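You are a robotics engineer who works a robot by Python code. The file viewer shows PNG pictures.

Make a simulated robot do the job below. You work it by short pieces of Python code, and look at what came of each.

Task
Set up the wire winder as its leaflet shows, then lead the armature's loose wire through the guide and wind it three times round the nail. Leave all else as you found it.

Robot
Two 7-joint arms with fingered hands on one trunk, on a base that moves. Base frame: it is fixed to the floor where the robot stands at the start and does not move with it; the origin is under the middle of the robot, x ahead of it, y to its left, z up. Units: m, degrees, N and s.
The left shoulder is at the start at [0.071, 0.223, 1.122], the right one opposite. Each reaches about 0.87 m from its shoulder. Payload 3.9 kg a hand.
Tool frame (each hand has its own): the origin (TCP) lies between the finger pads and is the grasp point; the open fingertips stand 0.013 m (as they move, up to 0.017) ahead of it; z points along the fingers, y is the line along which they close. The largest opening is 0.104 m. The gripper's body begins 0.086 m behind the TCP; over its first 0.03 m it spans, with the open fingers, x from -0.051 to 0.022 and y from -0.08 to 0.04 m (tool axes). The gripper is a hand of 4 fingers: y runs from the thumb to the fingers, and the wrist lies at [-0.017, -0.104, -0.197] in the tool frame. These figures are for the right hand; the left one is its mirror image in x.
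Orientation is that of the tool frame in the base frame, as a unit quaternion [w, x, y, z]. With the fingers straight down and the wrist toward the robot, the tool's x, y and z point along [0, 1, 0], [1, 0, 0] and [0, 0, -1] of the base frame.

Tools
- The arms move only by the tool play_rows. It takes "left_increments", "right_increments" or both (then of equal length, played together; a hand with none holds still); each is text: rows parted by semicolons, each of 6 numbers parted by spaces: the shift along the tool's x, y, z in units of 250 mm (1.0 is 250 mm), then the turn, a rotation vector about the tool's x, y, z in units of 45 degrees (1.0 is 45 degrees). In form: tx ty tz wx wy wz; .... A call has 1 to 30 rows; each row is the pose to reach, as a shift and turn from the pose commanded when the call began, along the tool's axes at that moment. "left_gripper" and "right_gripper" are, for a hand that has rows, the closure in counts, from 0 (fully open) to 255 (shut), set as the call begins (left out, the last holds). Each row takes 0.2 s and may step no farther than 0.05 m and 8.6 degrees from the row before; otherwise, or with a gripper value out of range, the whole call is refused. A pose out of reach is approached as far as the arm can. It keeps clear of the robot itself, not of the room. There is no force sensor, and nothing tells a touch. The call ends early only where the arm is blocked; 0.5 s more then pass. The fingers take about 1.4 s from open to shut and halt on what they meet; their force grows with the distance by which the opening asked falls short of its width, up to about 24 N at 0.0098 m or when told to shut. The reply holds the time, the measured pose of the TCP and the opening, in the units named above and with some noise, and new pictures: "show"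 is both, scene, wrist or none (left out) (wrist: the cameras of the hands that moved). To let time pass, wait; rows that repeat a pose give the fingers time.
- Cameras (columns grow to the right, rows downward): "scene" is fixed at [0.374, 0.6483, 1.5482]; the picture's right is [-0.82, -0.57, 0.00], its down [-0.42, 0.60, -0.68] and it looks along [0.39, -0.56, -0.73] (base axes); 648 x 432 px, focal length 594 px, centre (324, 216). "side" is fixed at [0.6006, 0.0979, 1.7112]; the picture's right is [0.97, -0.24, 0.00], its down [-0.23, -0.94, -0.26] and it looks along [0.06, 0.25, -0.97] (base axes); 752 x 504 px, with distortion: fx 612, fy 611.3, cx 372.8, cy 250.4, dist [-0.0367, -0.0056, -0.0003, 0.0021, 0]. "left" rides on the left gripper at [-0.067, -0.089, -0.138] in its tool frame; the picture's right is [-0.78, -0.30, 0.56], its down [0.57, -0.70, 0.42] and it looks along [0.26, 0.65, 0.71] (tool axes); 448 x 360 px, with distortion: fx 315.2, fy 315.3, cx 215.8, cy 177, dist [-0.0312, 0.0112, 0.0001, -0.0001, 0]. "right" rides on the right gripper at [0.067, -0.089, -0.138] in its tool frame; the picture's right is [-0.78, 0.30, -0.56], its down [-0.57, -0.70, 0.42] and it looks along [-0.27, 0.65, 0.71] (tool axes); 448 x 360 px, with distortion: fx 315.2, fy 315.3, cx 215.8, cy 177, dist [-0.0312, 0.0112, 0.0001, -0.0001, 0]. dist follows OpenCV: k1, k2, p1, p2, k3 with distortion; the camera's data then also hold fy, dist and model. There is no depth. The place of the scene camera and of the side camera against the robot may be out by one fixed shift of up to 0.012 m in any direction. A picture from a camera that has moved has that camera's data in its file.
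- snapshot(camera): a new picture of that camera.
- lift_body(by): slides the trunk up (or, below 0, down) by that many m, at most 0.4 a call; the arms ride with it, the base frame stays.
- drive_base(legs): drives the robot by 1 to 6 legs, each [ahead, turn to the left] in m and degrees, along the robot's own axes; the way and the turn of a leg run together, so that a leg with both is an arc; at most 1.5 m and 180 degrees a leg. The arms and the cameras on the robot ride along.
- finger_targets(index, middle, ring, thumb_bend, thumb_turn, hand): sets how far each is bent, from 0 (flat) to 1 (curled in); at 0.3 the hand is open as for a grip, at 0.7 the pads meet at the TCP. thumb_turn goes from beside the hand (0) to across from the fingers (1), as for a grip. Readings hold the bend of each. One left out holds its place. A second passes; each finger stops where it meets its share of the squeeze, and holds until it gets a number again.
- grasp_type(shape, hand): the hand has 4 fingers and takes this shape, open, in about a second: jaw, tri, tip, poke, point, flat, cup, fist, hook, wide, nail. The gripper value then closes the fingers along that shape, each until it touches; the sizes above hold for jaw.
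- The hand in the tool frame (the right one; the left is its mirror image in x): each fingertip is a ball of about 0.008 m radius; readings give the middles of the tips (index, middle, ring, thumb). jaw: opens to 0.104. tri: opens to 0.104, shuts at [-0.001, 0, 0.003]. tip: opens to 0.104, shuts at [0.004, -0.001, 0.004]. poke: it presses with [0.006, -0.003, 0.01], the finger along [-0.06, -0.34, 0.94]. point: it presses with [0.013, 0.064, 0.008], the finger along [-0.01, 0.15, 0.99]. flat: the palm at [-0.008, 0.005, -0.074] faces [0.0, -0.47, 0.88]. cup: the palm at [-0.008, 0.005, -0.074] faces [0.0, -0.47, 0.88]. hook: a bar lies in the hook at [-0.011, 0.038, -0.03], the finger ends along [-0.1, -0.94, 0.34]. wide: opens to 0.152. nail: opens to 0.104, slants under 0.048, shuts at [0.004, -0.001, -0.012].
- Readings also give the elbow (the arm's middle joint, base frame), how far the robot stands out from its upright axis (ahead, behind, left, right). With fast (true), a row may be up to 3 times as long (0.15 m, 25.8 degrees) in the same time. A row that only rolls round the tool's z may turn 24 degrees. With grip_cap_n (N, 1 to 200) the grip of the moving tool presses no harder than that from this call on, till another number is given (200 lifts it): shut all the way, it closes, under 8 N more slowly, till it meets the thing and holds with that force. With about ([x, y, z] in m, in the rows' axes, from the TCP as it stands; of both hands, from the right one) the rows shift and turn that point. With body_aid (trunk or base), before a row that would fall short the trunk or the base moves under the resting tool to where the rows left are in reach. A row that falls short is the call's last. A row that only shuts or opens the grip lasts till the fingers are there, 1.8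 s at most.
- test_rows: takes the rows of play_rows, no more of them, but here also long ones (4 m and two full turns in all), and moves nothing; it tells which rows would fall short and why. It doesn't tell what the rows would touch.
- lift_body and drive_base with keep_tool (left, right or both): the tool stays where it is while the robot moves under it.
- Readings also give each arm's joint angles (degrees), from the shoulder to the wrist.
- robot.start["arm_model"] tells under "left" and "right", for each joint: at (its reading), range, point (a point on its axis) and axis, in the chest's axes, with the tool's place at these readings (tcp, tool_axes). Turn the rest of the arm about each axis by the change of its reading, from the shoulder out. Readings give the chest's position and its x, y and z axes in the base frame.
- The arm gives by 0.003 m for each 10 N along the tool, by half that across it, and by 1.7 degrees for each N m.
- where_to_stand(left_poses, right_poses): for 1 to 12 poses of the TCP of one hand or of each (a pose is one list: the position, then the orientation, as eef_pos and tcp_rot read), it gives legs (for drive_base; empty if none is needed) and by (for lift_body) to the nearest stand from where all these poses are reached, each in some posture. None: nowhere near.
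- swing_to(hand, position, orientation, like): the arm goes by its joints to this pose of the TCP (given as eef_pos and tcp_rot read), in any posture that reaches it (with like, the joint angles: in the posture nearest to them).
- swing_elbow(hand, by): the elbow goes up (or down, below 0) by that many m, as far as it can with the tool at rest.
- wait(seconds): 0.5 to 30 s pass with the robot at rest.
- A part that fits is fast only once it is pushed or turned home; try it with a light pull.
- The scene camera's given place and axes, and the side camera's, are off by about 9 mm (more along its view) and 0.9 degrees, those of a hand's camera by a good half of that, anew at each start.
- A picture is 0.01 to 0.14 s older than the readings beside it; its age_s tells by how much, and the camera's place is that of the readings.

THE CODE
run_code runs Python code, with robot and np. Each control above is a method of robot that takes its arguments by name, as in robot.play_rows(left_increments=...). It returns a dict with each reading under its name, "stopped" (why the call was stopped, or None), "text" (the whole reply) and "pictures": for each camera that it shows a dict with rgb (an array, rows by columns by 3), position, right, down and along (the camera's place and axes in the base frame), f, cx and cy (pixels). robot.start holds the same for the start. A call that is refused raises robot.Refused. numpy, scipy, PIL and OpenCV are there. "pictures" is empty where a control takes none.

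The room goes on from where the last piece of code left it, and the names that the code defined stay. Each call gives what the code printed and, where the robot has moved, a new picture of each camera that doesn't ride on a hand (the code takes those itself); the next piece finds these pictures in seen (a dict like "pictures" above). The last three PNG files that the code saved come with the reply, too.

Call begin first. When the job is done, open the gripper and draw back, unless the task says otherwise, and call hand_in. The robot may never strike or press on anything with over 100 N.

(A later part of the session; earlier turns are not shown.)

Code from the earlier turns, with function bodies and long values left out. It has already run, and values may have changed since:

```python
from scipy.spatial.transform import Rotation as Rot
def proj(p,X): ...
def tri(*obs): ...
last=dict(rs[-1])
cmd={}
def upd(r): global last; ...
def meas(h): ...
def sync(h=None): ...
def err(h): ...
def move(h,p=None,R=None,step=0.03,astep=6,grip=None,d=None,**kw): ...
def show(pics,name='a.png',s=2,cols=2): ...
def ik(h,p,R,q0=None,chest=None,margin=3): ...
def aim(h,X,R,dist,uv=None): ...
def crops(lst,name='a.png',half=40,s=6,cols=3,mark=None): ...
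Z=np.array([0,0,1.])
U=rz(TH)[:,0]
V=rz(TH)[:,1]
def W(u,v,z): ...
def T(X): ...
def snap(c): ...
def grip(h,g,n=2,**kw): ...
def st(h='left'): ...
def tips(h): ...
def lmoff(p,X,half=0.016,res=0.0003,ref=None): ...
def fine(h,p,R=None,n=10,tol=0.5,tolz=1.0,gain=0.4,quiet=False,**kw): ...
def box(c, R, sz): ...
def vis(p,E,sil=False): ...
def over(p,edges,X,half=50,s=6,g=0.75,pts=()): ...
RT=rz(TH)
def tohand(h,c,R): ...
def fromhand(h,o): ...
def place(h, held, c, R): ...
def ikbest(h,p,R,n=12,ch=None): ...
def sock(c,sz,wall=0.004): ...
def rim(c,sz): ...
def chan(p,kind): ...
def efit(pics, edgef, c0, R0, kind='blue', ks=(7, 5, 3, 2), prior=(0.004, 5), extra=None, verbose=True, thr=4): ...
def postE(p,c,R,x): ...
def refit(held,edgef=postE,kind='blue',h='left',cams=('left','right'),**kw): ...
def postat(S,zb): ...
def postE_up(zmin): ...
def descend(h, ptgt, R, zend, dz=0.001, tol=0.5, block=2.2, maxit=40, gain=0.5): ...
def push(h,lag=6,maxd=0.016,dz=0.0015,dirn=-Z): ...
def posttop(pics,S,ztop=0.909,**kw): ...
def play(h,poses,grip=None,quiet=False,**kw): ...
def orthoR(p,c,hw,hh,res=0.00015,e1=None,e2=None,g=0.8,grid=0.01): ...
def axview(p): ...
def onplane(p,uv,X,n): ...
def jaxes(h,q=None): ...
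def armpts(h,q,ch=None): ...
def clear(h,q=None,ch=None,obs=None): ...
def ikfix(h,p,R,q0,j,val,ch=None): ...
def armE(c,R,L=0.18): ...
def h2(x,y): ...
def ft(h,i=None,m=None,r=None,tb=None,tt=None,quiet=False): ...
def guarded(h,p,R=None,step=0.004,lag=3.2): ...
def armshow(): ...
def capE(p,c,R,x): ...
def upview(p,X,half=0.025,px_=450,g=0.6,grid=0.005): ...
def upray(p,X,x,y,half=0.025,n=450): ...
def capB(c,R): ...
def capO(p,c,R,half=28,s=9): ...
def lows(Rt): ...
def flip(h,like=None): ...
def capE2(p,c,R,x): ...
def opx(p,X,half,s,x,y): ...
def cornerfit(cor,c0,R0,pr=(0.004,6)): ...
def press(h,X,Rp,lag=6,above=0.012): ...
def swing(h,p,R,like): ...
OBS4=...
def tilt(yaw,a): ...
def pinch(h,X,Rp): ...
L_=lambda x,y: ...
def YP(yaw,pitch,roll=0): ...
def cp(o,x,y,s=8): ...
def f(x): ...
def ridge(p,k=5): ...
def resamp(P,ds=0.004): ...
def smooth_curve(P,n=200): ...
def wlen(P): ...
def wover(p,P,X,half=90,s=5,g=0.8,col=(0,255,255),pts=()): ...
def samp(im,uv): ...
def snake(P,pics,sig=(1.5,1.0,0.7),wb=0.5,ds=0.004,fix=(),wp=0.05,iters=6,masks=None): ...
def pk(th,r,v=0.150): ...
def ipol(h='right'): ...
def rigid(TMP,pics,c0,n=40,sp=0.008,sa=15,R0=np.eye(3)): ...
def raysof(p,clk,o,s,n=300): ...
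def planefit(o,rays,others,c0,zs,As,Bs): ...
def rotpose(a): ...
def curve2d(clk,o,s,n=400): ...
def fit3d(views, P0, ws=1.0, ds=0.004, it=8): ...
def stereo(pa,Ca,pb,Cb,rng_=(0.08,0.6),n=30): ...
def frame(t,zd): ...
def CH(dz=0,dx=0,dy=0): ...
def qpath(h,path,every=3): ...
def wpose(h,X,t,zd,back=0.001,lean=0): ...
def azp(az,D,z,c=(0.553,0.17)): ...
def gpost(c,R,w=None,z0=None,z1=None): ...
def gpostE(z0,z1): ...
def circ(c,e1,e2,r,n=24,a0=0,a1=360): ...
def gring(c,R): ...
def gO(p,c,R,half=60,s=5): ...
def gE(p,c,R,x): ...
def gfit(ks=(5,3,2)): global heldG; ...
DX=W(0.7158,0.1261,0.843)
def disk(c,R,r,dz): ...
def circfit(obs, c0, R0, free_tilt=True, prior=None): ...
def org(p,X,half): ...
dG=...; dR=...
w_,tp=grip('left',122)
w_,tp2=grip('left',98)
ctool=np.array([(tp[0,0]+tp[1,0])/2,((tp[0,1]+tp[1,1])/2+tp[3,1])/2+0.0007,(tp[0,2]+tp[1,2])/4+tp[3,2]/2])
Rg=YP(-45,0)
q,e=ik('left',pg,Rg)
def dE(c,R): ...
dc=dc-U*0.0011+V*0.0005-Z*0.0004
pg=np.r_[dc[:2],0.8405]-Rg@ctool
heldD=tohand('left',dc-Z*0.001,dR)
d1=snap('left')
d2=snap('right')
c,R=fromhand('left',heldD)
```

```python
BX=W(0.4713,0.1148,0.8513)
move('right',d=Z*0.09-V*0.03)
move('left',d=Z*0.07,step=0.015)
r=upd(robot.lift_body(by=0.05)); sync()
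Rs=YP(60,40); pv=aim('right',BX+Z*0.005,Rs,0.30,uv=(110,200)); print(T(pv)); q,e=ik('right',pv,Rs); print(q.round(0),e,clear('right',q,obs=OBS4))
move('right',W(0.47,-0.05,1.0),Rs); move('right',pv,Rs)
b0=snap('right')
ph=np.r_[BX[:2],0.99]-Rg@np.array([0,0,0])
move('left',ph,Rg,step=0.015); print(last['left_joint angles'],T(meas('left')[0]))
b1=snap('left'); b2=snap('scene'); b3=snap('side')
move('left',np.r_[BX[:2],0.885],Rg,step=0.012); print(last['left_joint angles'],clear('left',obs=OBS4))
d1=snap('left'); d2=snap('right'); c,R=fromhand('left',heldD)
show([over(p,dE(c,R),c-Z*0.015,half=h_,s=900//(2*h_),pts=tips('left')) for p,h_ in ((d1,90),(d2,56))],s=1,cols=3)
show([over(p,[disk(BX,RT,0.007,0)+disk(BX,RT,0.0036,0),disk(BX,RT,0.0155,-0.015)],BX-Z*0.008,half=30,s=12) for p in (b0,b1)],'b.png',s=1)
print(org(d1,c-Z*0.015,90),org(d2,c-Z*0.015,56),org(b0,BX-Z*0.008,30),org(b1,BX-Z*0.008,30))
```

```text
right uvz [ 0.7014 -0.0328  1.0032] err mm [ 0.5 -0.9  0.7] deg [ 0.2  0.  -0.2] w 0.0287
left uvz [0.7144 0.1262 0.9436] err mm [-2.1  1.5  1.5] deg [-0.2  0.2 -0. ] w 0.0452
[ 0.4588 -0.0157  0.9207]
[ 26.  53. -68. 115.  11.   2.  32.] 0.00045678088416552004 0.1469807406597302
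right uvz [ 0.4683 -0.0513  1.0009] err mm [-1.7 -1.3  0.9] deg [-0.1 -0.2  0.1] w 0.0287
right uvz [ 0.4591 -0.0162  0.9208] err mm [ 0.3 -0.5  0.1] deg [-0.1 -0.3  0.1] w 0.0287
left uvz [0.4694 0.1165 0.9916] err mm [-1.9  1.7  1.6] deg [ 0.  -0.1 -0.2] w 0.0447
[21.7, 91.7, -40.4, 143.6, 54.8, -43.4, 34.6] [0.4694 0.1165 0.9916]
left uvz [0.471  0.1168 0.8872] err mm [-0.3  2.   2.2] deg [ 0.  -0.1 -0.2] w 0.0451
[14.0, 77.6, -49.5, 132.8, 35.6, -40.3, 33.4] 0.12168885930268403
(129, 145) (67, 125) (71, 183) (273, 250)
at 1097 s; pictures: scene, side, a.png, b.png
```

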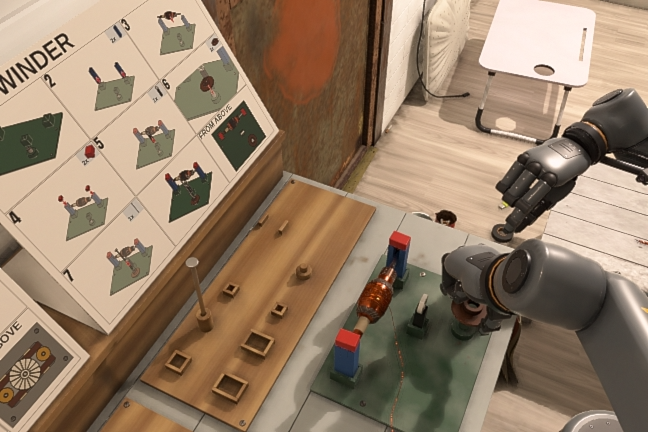

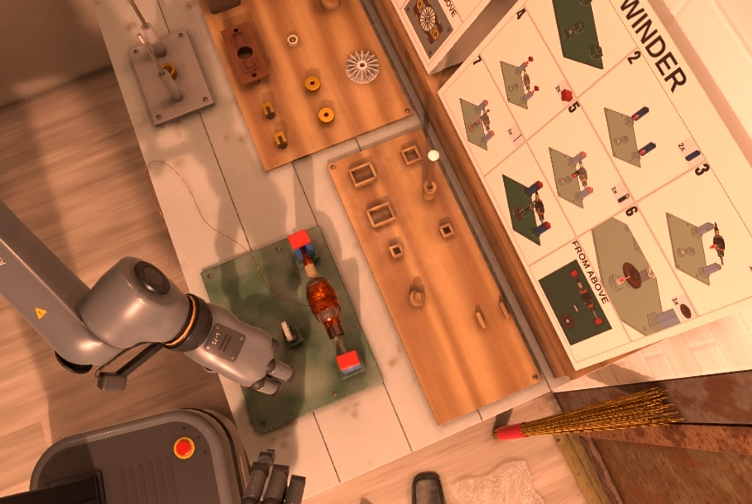

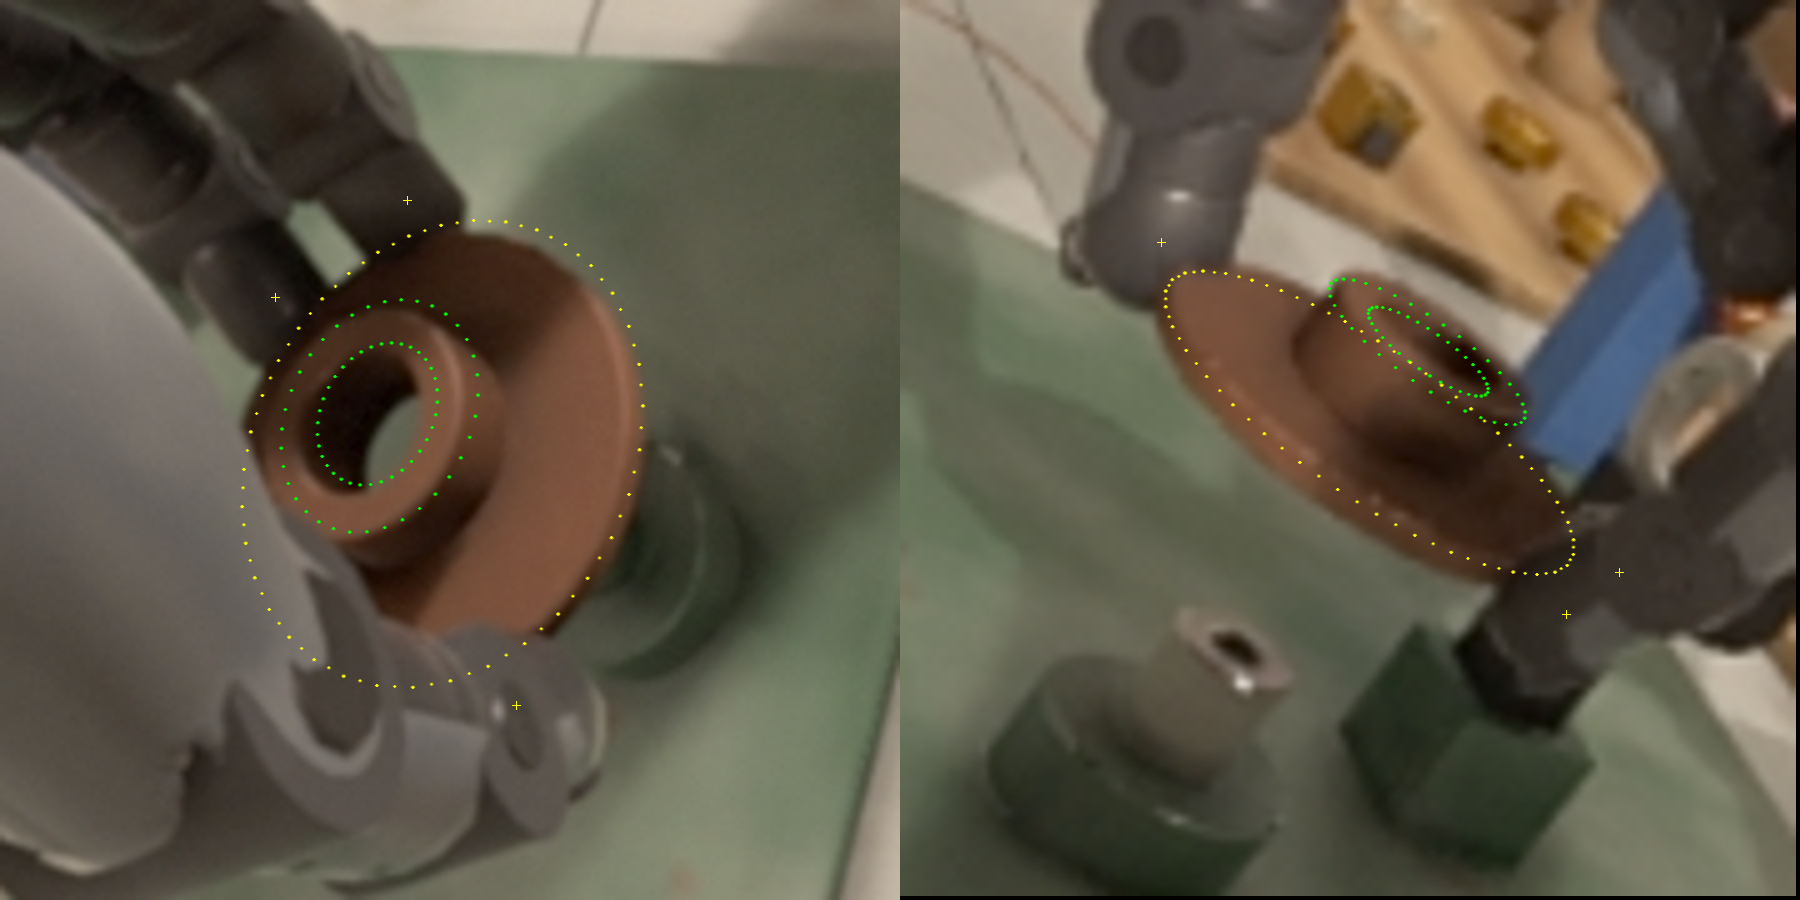

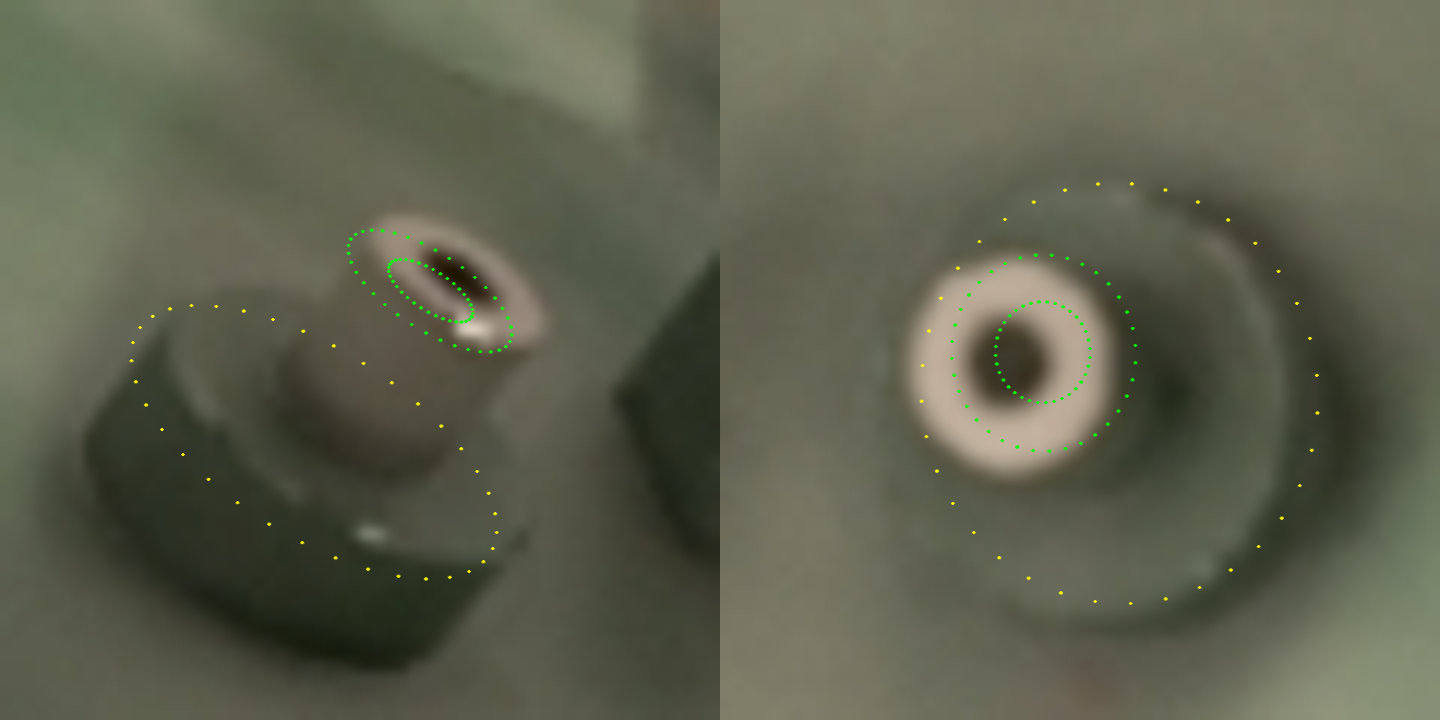

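```python
X,e=tri((b0,cp((71,183),455,281,12)),(b1,cp((273,250),288,366,12))); print(T(X),e)
crops([(b2,X),(b3,X)],name='b.png',half=15,s=20,cols=2); print(proj(b2,X),proj(b3,X))
BX=X
o1,o2=(129,145),(67,125)
obs=[(d1,cp(o1,*q,5),'bore') for q in [(300,440),(318,385),(365,346),(405,358),(417,395),(400,450),(365,485),(325,490)]]+[(d1,cp(o1,*q,5),'hub') for q in [(262,440),(300,345),(380,308),(440,335),(462,385),(440,470),(385,525),(330,542)]]+[(d1,cp(o1,*q,5),'fl') for q in [(455,232),(530,250),(590,300),(622,380),(620,470),(590,555),(250,410),(300,325)]]
obs+=[(d2,cp(o2,*q,8),'fl') for q in [(265,290),(300,266),(370,272),(300,365),(380,440),(480,503),(590,552)]]+[(d2,cp(o2,*q,8),'hub') for q in [(435,285),(470,272),(540,300),(620,390),(612,418),(540,385),(470,330)]]
c,R,dG2=circfit(obs,c,R,True,dict(bore=(0.0078,0,0.0005,1e-5),hub=(0.0128,0,0.0005,1e-5),fl=(0.0265,-0.010,0.0005,0.0007))); heldD=tohand('left',c,R); dG=dG2
show([over(p,dE(c,R),c-Z*0.015,half=h_,s=900//(2*h_),pts=[BX]) for p,h_ in ((d1,90),(d2,56))],s=1,cols=3)
```

```text
[0.4735 0.1165 0.8518] [0.2, 0.2]
crop origin 450 305; crop origin 245 353; 
[464.7127 320.0279] [259.756 368.153]
rms 0.56 c [0.4705 0.1171 0.8947] axis [-0.002 -0.023  1.   ] {'bore': [7.8, 0.0], 'hub': [12.9, -0.0], 'fl': [26.2, -10.6]}
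at 1097 s; pictures: b.png, a.png
```

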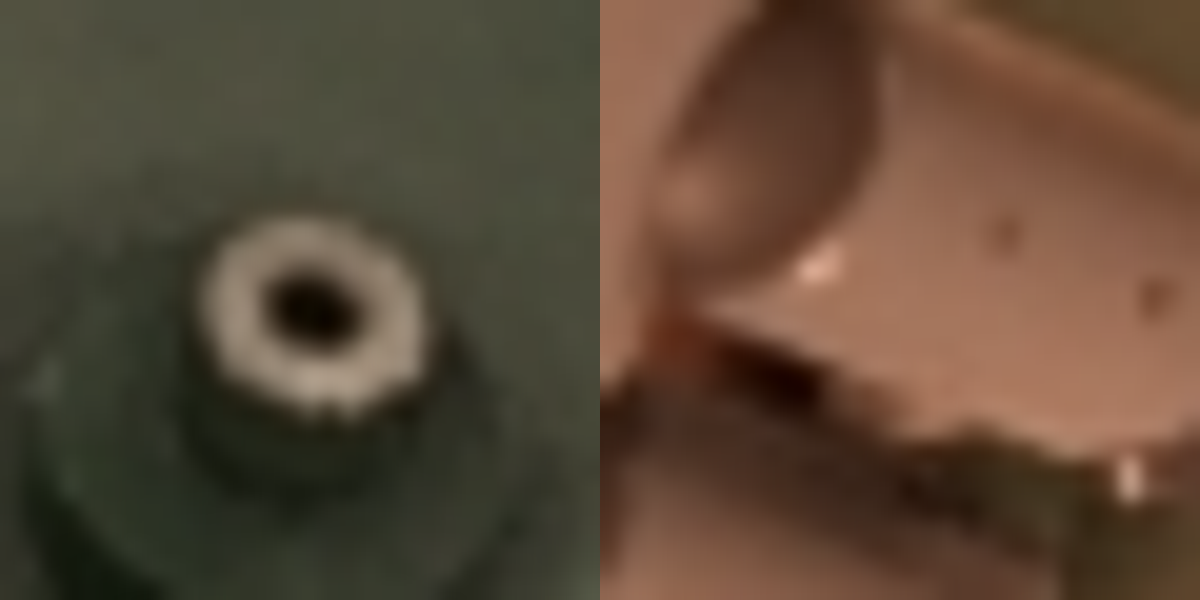

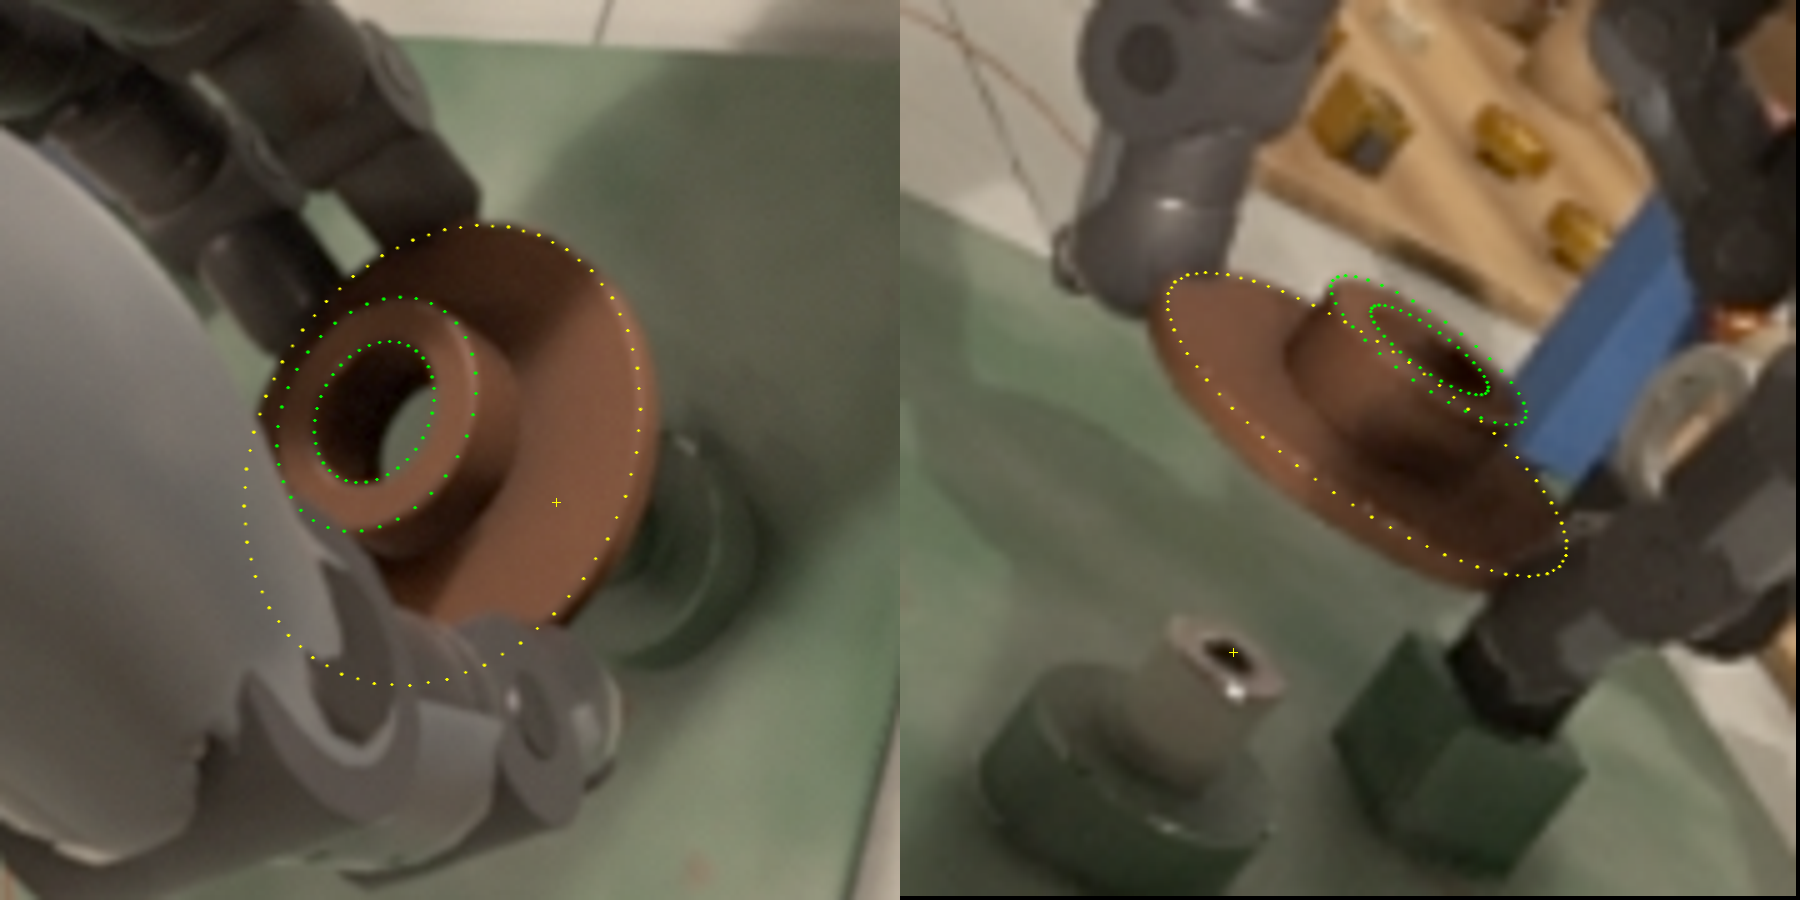

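```python
BX=W(0.4731,0.1165,0.8516)
c,R=fromhand('left',heldD); Rt_=Rot.align_vectors([Z],[R[:,2]])[0].as_matrix()@R
ph,Rh=place('left',heldD,BX+Z*(0.0145+0.003),Rt_)
move('left',ph+Z*0.006,Rh,step=0.006); fine('left',ph,Rh,step=0.003,tol=0.4)
ok=descend('left',ph,Rh,ph[2]-0.008,dz=0.001,tol=0.45,block=4.0,maxit=30)
d1=snap('left'); d2=snap('right'); c,R=fromhand('left',heldD); print(T(c)); st('left')
show([over(p,dE(c,R),c-Z*0.015,half=h_,s=900//(2*h_),pts=[BX]) for p,h_ in ((d1,90),(d2,56))],s=1,cols=3)
```

```text
left uvz [0.4719 0.1189 0.8698] err mm [-1.6  2.9  2.2] deg [ 0.2 -0.  -0. ] w 0.0451
left uvz [0.4739 0.1155 0.8629] off [ 0.4 -0.5  1.3] [-0.04 -0.08 -0.36] w 0.0453 it 9
maxit 9.3(0.4,-0.5|2.5) 9.2(0.4,-0.6|2.4) 9.3(0.4,-0.5|2.5) 8.1(-1.7,-0.6|1.3) 8.5(0.3,1.1|1.7) 8.5(0.3,1.1|1.7) 8.0(-1.0,0.9|1.2) 8.7(-0.3,-0.0|1.9) 7.4(0.7,0.6|1.6) 7.5(0.5,0.7|1.7) 7.2(-1.8,-0.8|1.4) 8.1(0.1,1.6|2.3) 7.7(0.8,-0.3|1.9) 7.2(-0.2,1.4|1.4) 7.8(-1.1,0.5|2.0) 7.8(-0.9,0.7|2.0) 7.8(-1.0,0.7|2.0) 6.6(0.9,-0.0|0.8) 5.8(-0.7,-1.2|0.0) 5.8(0.1,1.7|0.0) 7.6(-1.1,0.2|1.8) 6.6(1.6,0.2|0.8) 7.0(-0.1,-1.4|1.2) 7.6(-1.8,1.0|1.8) 6.3(0.5,1.0|0.5) 6.3(0.4,0.9|0.5) 5.1(-0.6,-0.4|-0.7) 5.1(-0.7,-0.5|-0.7) 8.0(1.6,0.2|2.2) 7.6(0.9,-0.4|1.8)
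[0.4717 0.1166 0.8674]
left uvz [0.4721 0.1162 0.8599] err [-1.58  1.43  0.54] [-0.04 -0.08 -0.36] w 0.0441 tips [[-10.5, 31.3, 4.2], [11.1, 30.0, 5.0], [0.3, -31.9, 3.6]]
at 1117 s; pictures: scene, side, a.png
```

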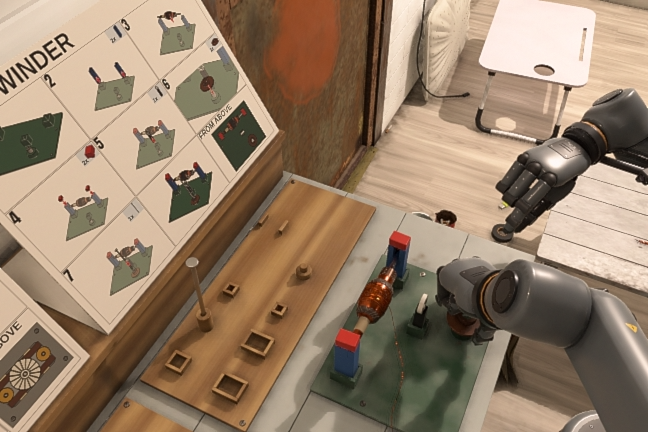

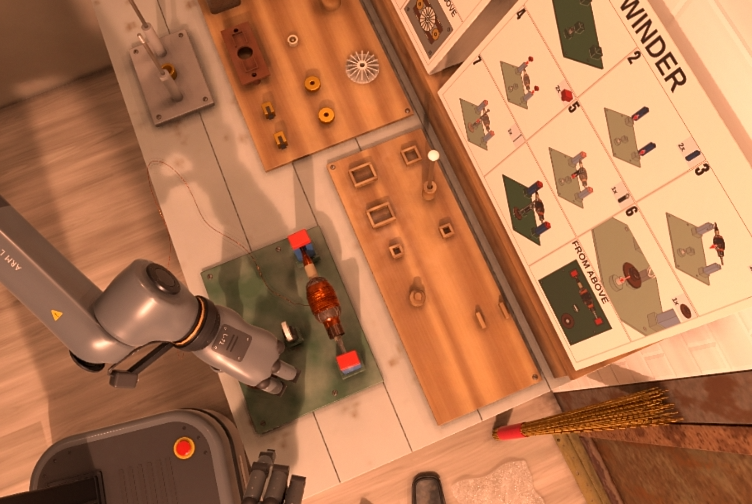

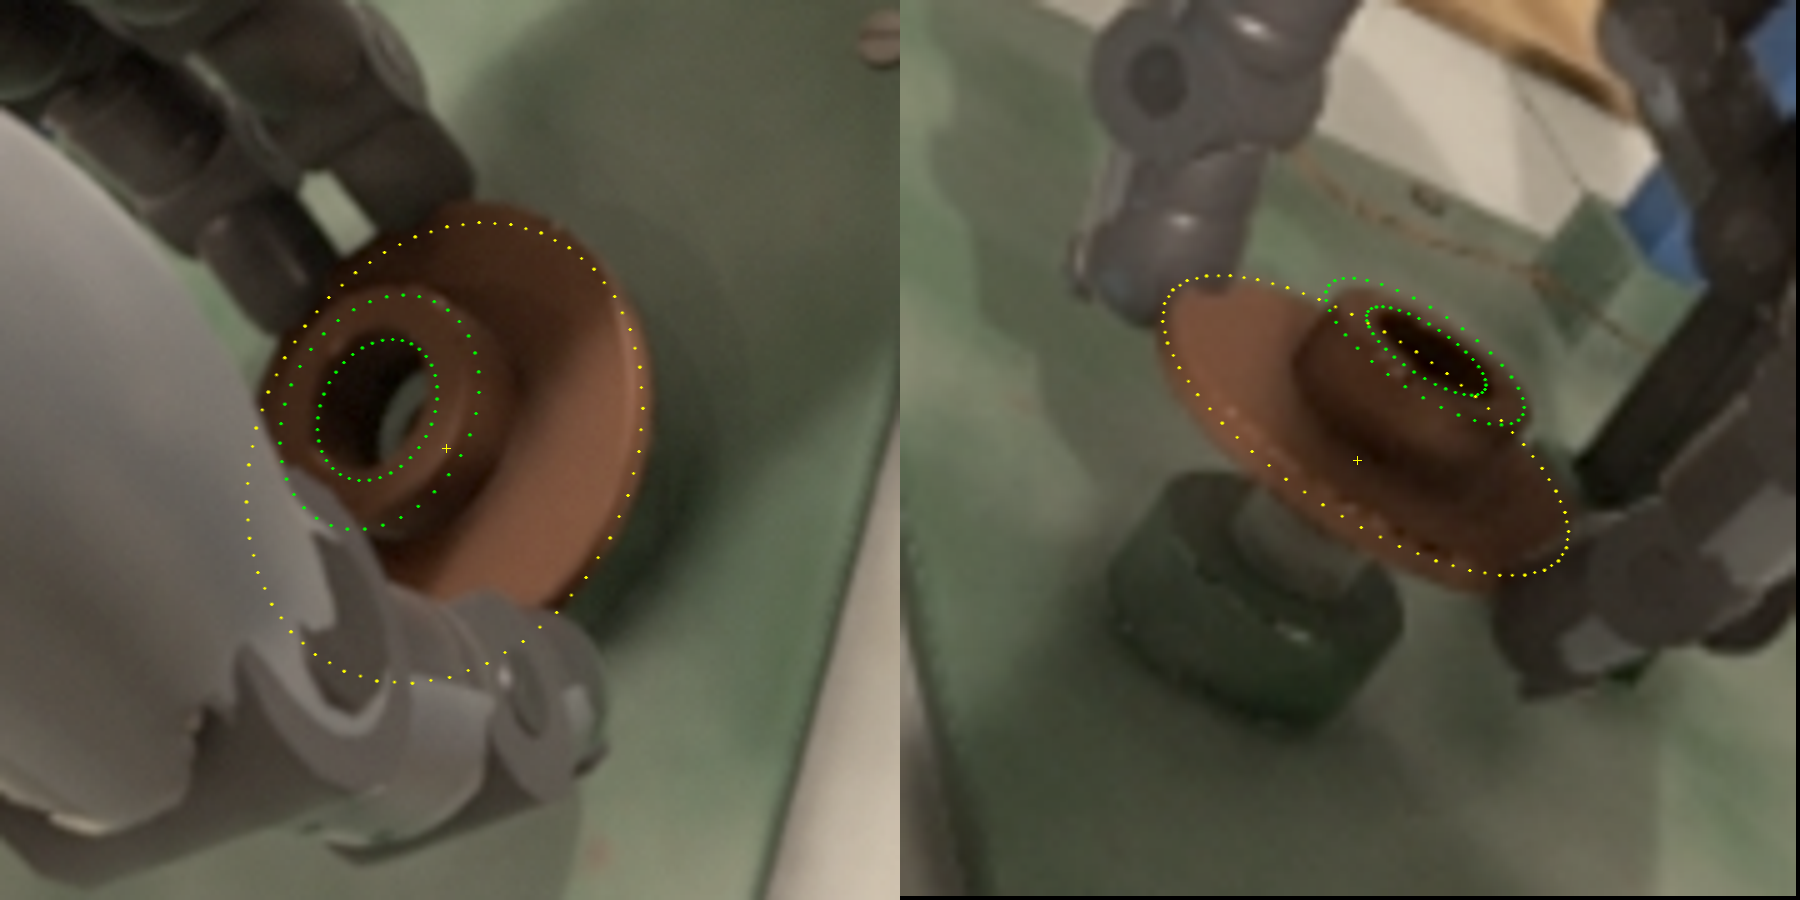

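```python
o1,o2=org(d1,c-Z*0.015,90),org(d2,c-Z*0.015,56)
obs=[(d1,cp(o1,*q,5),'bore') for q in [(313,415),(335,362),(385,327),(420,345),(428,385),(405,440),(365,468),(325,462)]]+[(d1,cp(o1,*q,5),'hub') for q in [(272,420),(310,335),(390,285),(450,312),(470,375),(445,455),(390,515)]]+[(d1,cp(o1,*q,5),'fl') for q in [(470,202),(545,220),(605,280),(630,370),(625,455),(598,530),(257,400),(330,280)]]
obs+=[(d2,cp(o2,*q,8),'fl') for q in [(268,310),(290,365),(340,420),(430,487),(520,540),(600,570),(330,285),(400,302)]]+[(d2,cp(o2,*q,8),'hub') for q in [(440,295),(480,288),(550,315),(628,400),(620,428),(540,398),(470,345)]]
c,R,_=circfit(obs,c,R,True,{k:(v[0],v[1],0.0002,1e-5) for k,v in dG.items()}); heldD=tohand('left',c,R)
print('bore bottom minus spigot top',T(c-R[:,2]*0.0145-BX)*1000)
show([over(p,dE(c,R)+[disk(BX,RT,0.0074,0)],c-Z*0.015,half=h_,s=900//(2*h_),pts=[BX]) for p,h_ in ((d1,90),(d2,56))],s=1,cols=3)
```

```text
rms 0.46 c [0.4727 0.1159 0.8679] axis [0.021 0.051 0.998] {'bore': [7.8, 0.0], 'hub': [13.0, -0.0], 'fl': [26.3, -10.6]}
bore bottom minus spigot top [-0.7156 -1.3357  1.8334]
at 1117 s; pictures: a.png
```

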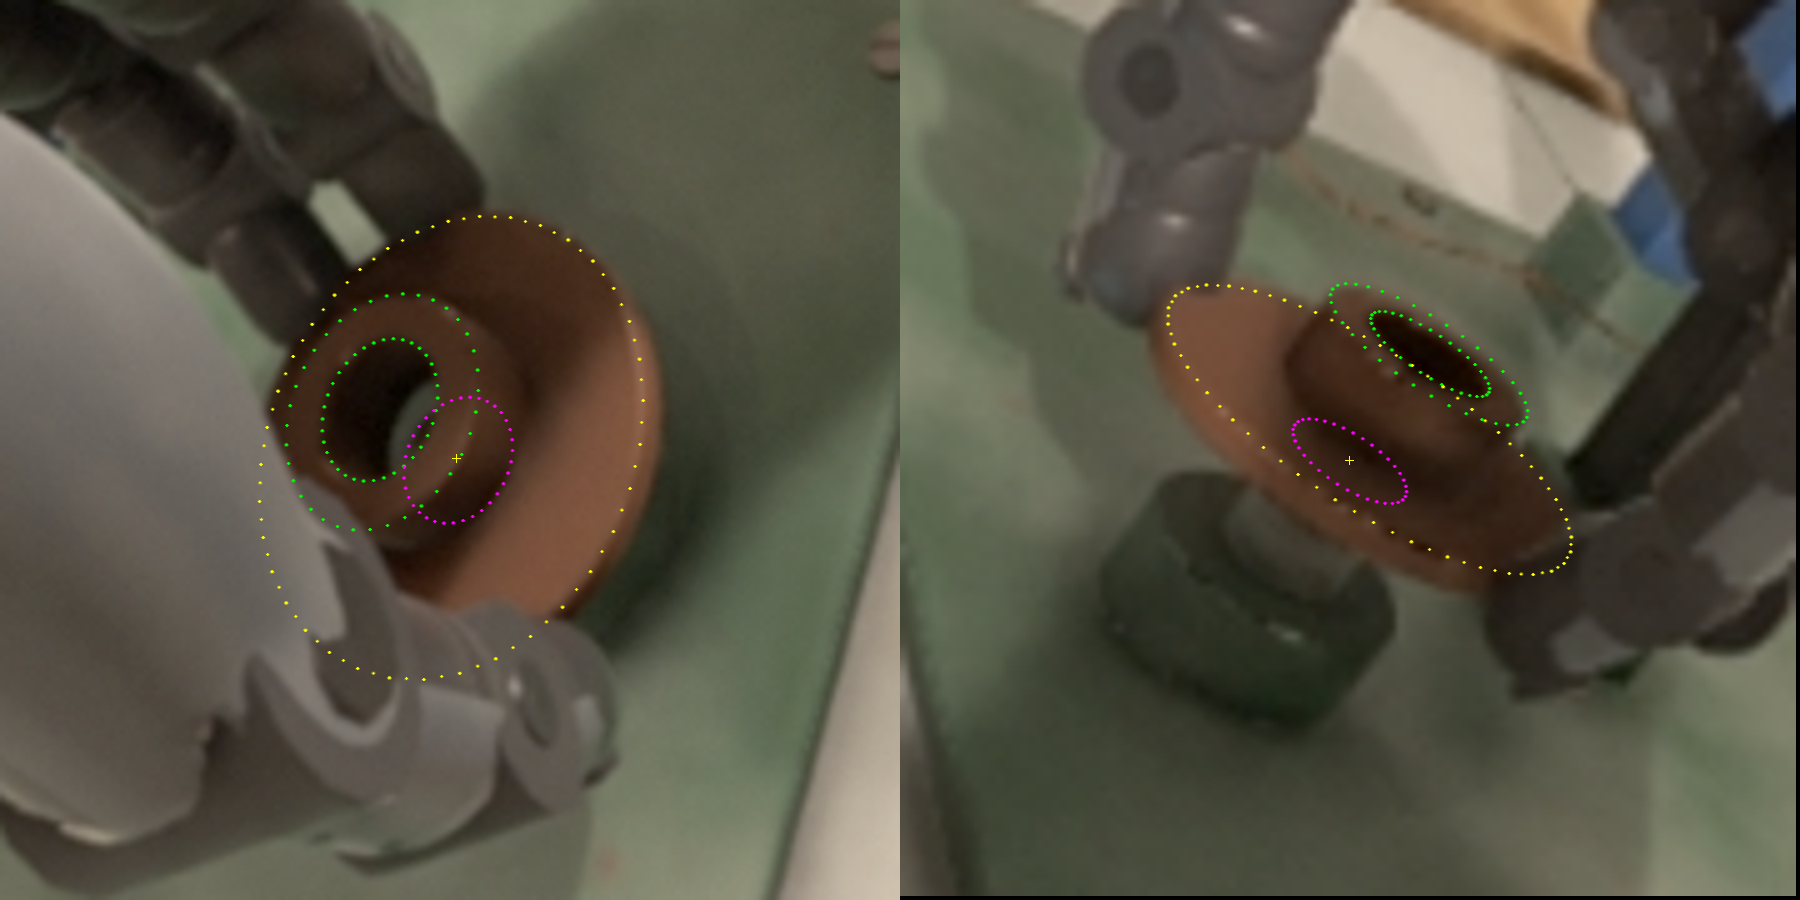

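```python
Rt_=Rot.align_vectors([Z],[R[:,2]])[0].as_matrix()@R
ph,Rh=place('left',heldD,BX+Z*(0.0145+0.002),Rt_)
def bb(): c,R=fromhand('left',heldD); return T(c-R[:,2]*0.0145-BX)*1000
e0=cmd['left'][0]-meas('left')[0]
move('left',ph+e0,Rh,quiet=True,astep=1); print(bb().round(1))
for i in range(8):
    e=bb()
    if np.hypot(*e[:2])<0.5: break
    move('left',d=-(U*e[0]+V*e[1])*0.0005,quiet=True); print(bb().round(1),end=' ')
print()
for i in range(7):
    e=bb(); move('left',d=-Z*0.001-(U*e[0]+V*e[1])*0.00025,quiet=True); print(bb().round(1),round(err('left')[0][2],1))
    if err('left')[0][2]>3.8: break
d1=snap('left'); d2=snap('right'); c,R=fromhand('left',heldD); st('left')
show([over(p,dE(c,R)+[disk(BX,RT,0.0074,0)],c-Z*0.015,half=h_,s=900//(2*h_),pts=[BX]) for p,h_ in ((d1,90),(d2,56))],s=1,cols=3)
```

```text
[0.8 0.8 2.8]
[0.3 0.2 2.6] 
[0.2 0.2 2.7] 2.2
[-0.7  0.6  0.1] 0.6
[-0.7  0.3 -0.2] 1.3
[-0.4 -1.2 -0.7] 1.8
[ 1.2 -0.1 -2.8] 0.7
[ 1.6  0.2 -3.9] 0.6
[ 0.1 -0.6 -2.8] 2.7
left uvz [0.4728 0.1166 0.8553] err [-0.71  1.28  2.74] [ 0.07 -0.09 -0.5 ] w 0.0448 tips [[-9.4, 29.9, 3.6], [11.8, 29.4, 3.8], [0.2, -31.9, 3.1]]
at 1122 s; pictures: scene, side, a.png
```

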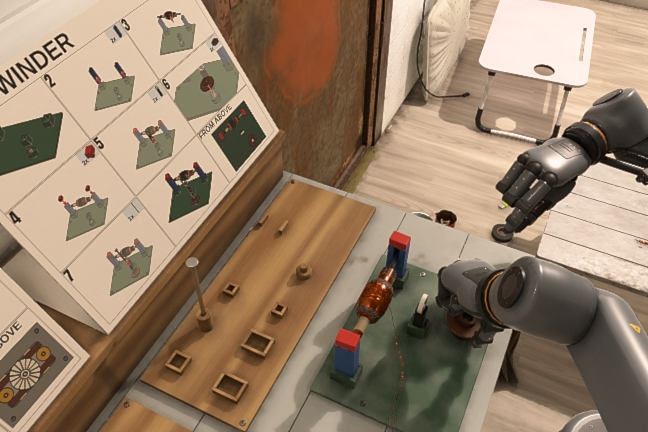

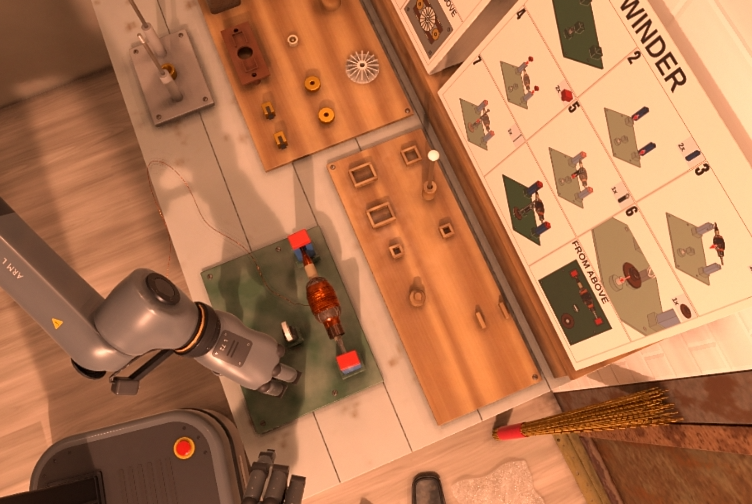

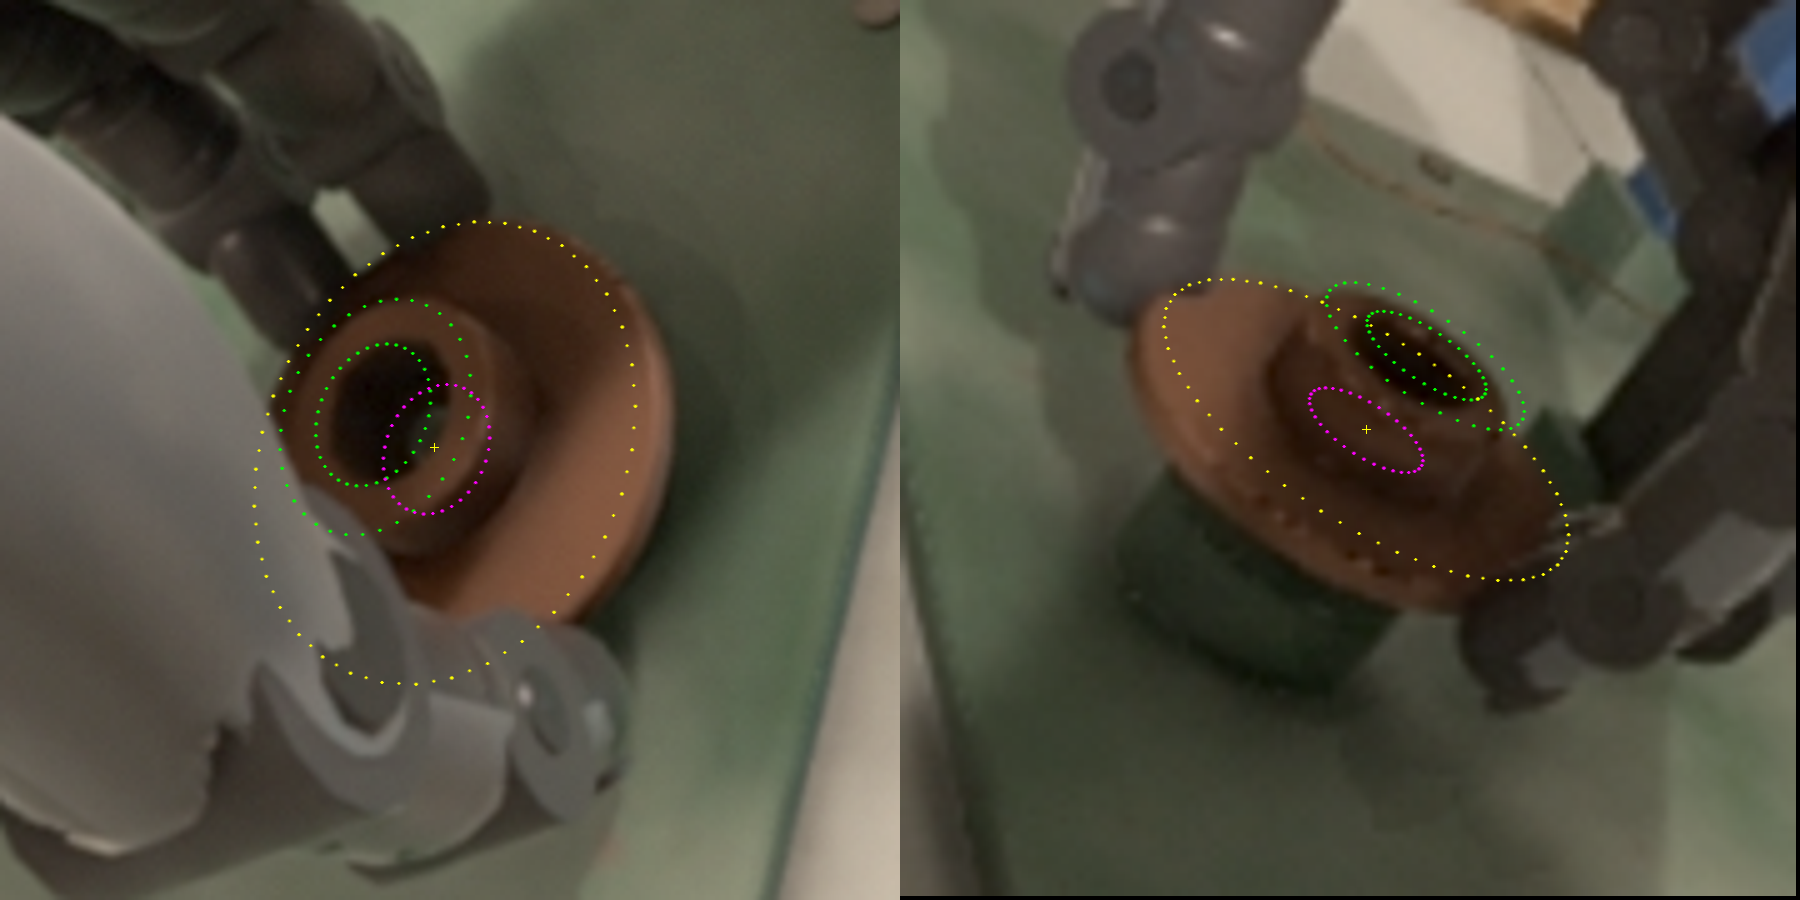

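```python
push('left',lag=4.2,maxd=0.0135,dz=0.001)
d1=snap('left'); d2=snap('right'); c,R=fromhand('left',heldD); st('left'); print(T(c))
show([over(p,dE(c,R)+[disk(BX,RT,0.0074,0)],c-Z*0.015,half=h_,s=900//(2*h_),pts=[BX]) for p,h_ in ((d1,90),(d2,56))],s=1,cols=3)
```

```text
moved|lag 2.0|1.7 4.0|0.7 5.7|0.0 5.8|0.9 6.5|1.2 7.3|1.4 8.6|1.1 10.3|0.4 10.6|1.1 10.5|2.2 12.4|1.3 12.5|2.2 12.6|3.1
left uvz [0.473  0.1175 0.8427] err [-0.47  2.25  3.14] [-0.12 -0.27 -0.35] w 0.0449 tips [[-9.4, 29.9, 3.6], [11.8, 29.3, 3.9], [0.2, -31.9, 3.1]]
[0.4734 0.1169 0.8507]
at 1128 s; pictures: scene, side, a.png
```

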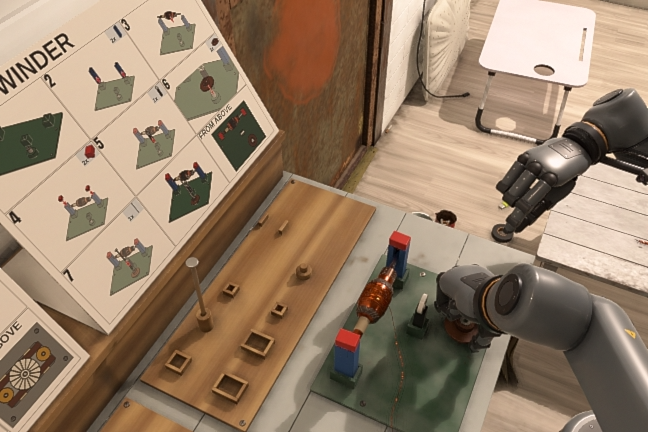

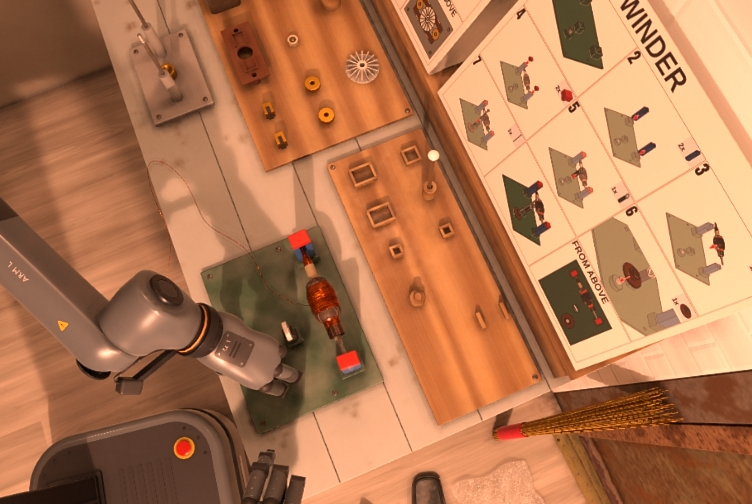

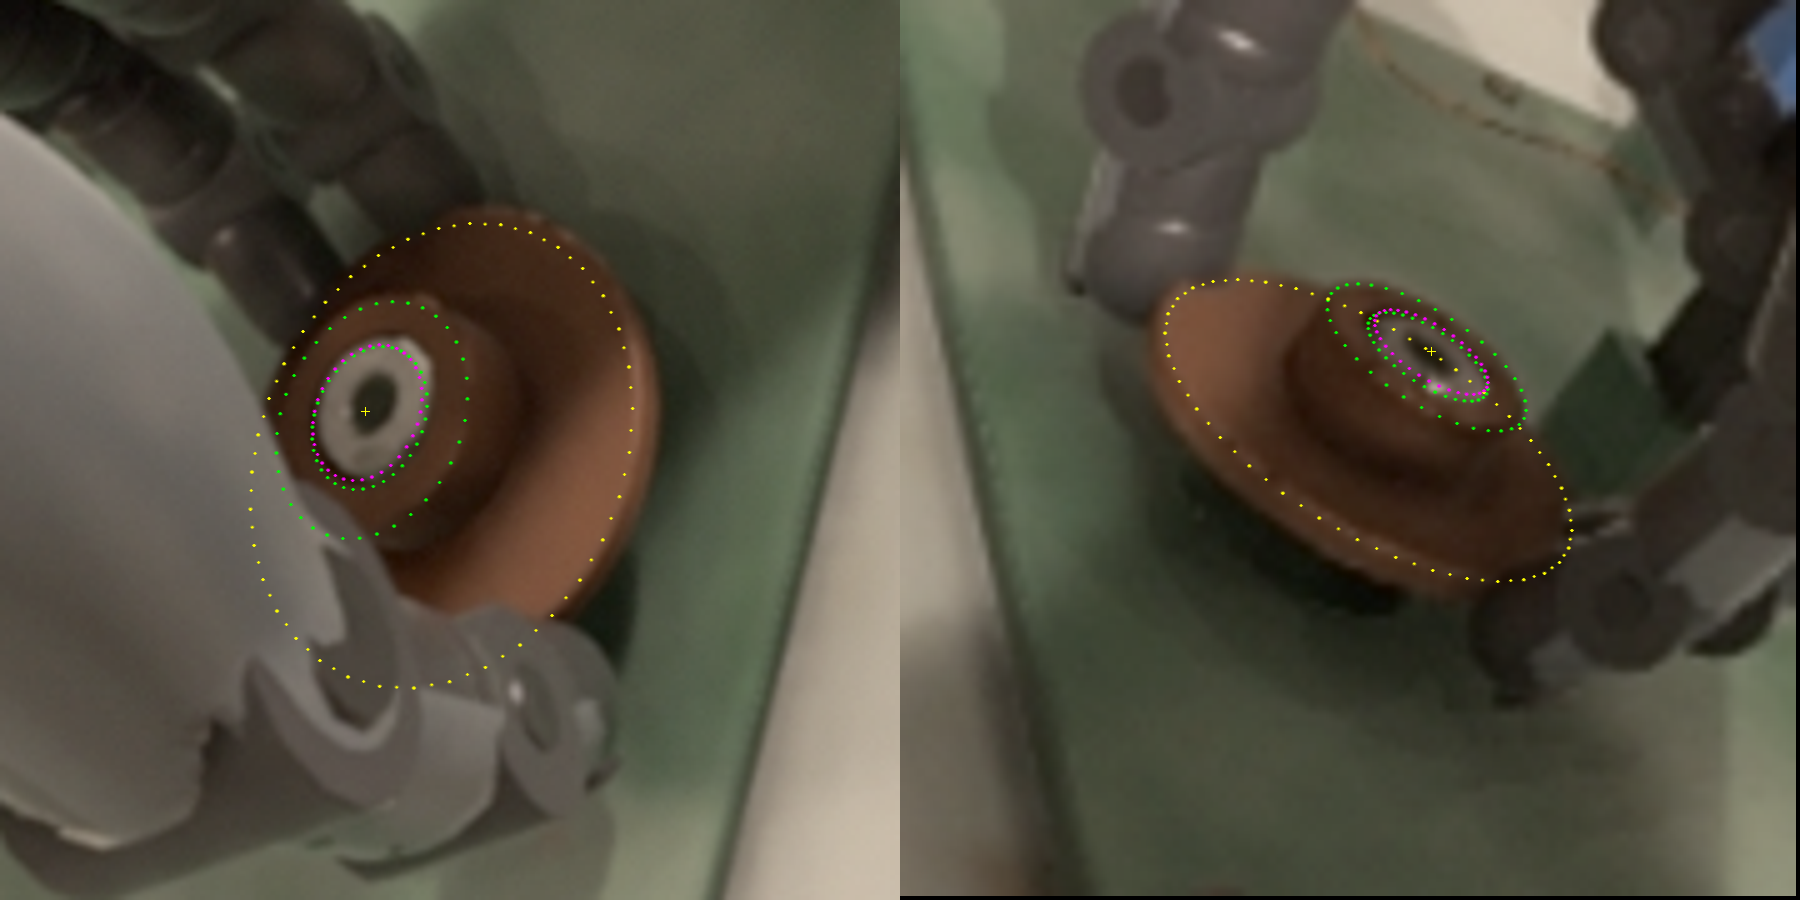

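```python
move('left',d=Z*0.0015,quiet=True)
for g in (130,118,100): grip('left',g,grip_cap_n=5)
move('left',d=Z*0.02,step=0.005,quiet=True); move('left',d=Z*0.05,step=0.015)
b1=snap('left')
move('left',W(0.50,0.25,0.98),YP(-20,20),step=0.02)
b0=snap('right'); b2=snap('scene'); b3=snap('side'); b4=snap('left')
show([over(p,[disk(BX,RT,0.0074,0)+disk(BX,RT,0.0032,0)],BX,half=15,s=15) for p in (b0,b1,b4,b3)],s=1,cols=4); print([org(p,BX,15) for p in (b0,b1,b4,b3)])
```

```text
left uvz [0.4725 0.1174 0.9118] err mm [-1.   2.1  0.7] deg [-0.1 -0.3 -0.3] w 0.0625
left uvz [0.499  0.2515 0.9821] err mm [-1.   1.5  2.1] deg [-0.  -0.4 -0.5] w 0.0625
[(94, 190), (245, 244), (461, 198), (245, 353)]
at 1136 s; pictures: scene, side, a.png
```

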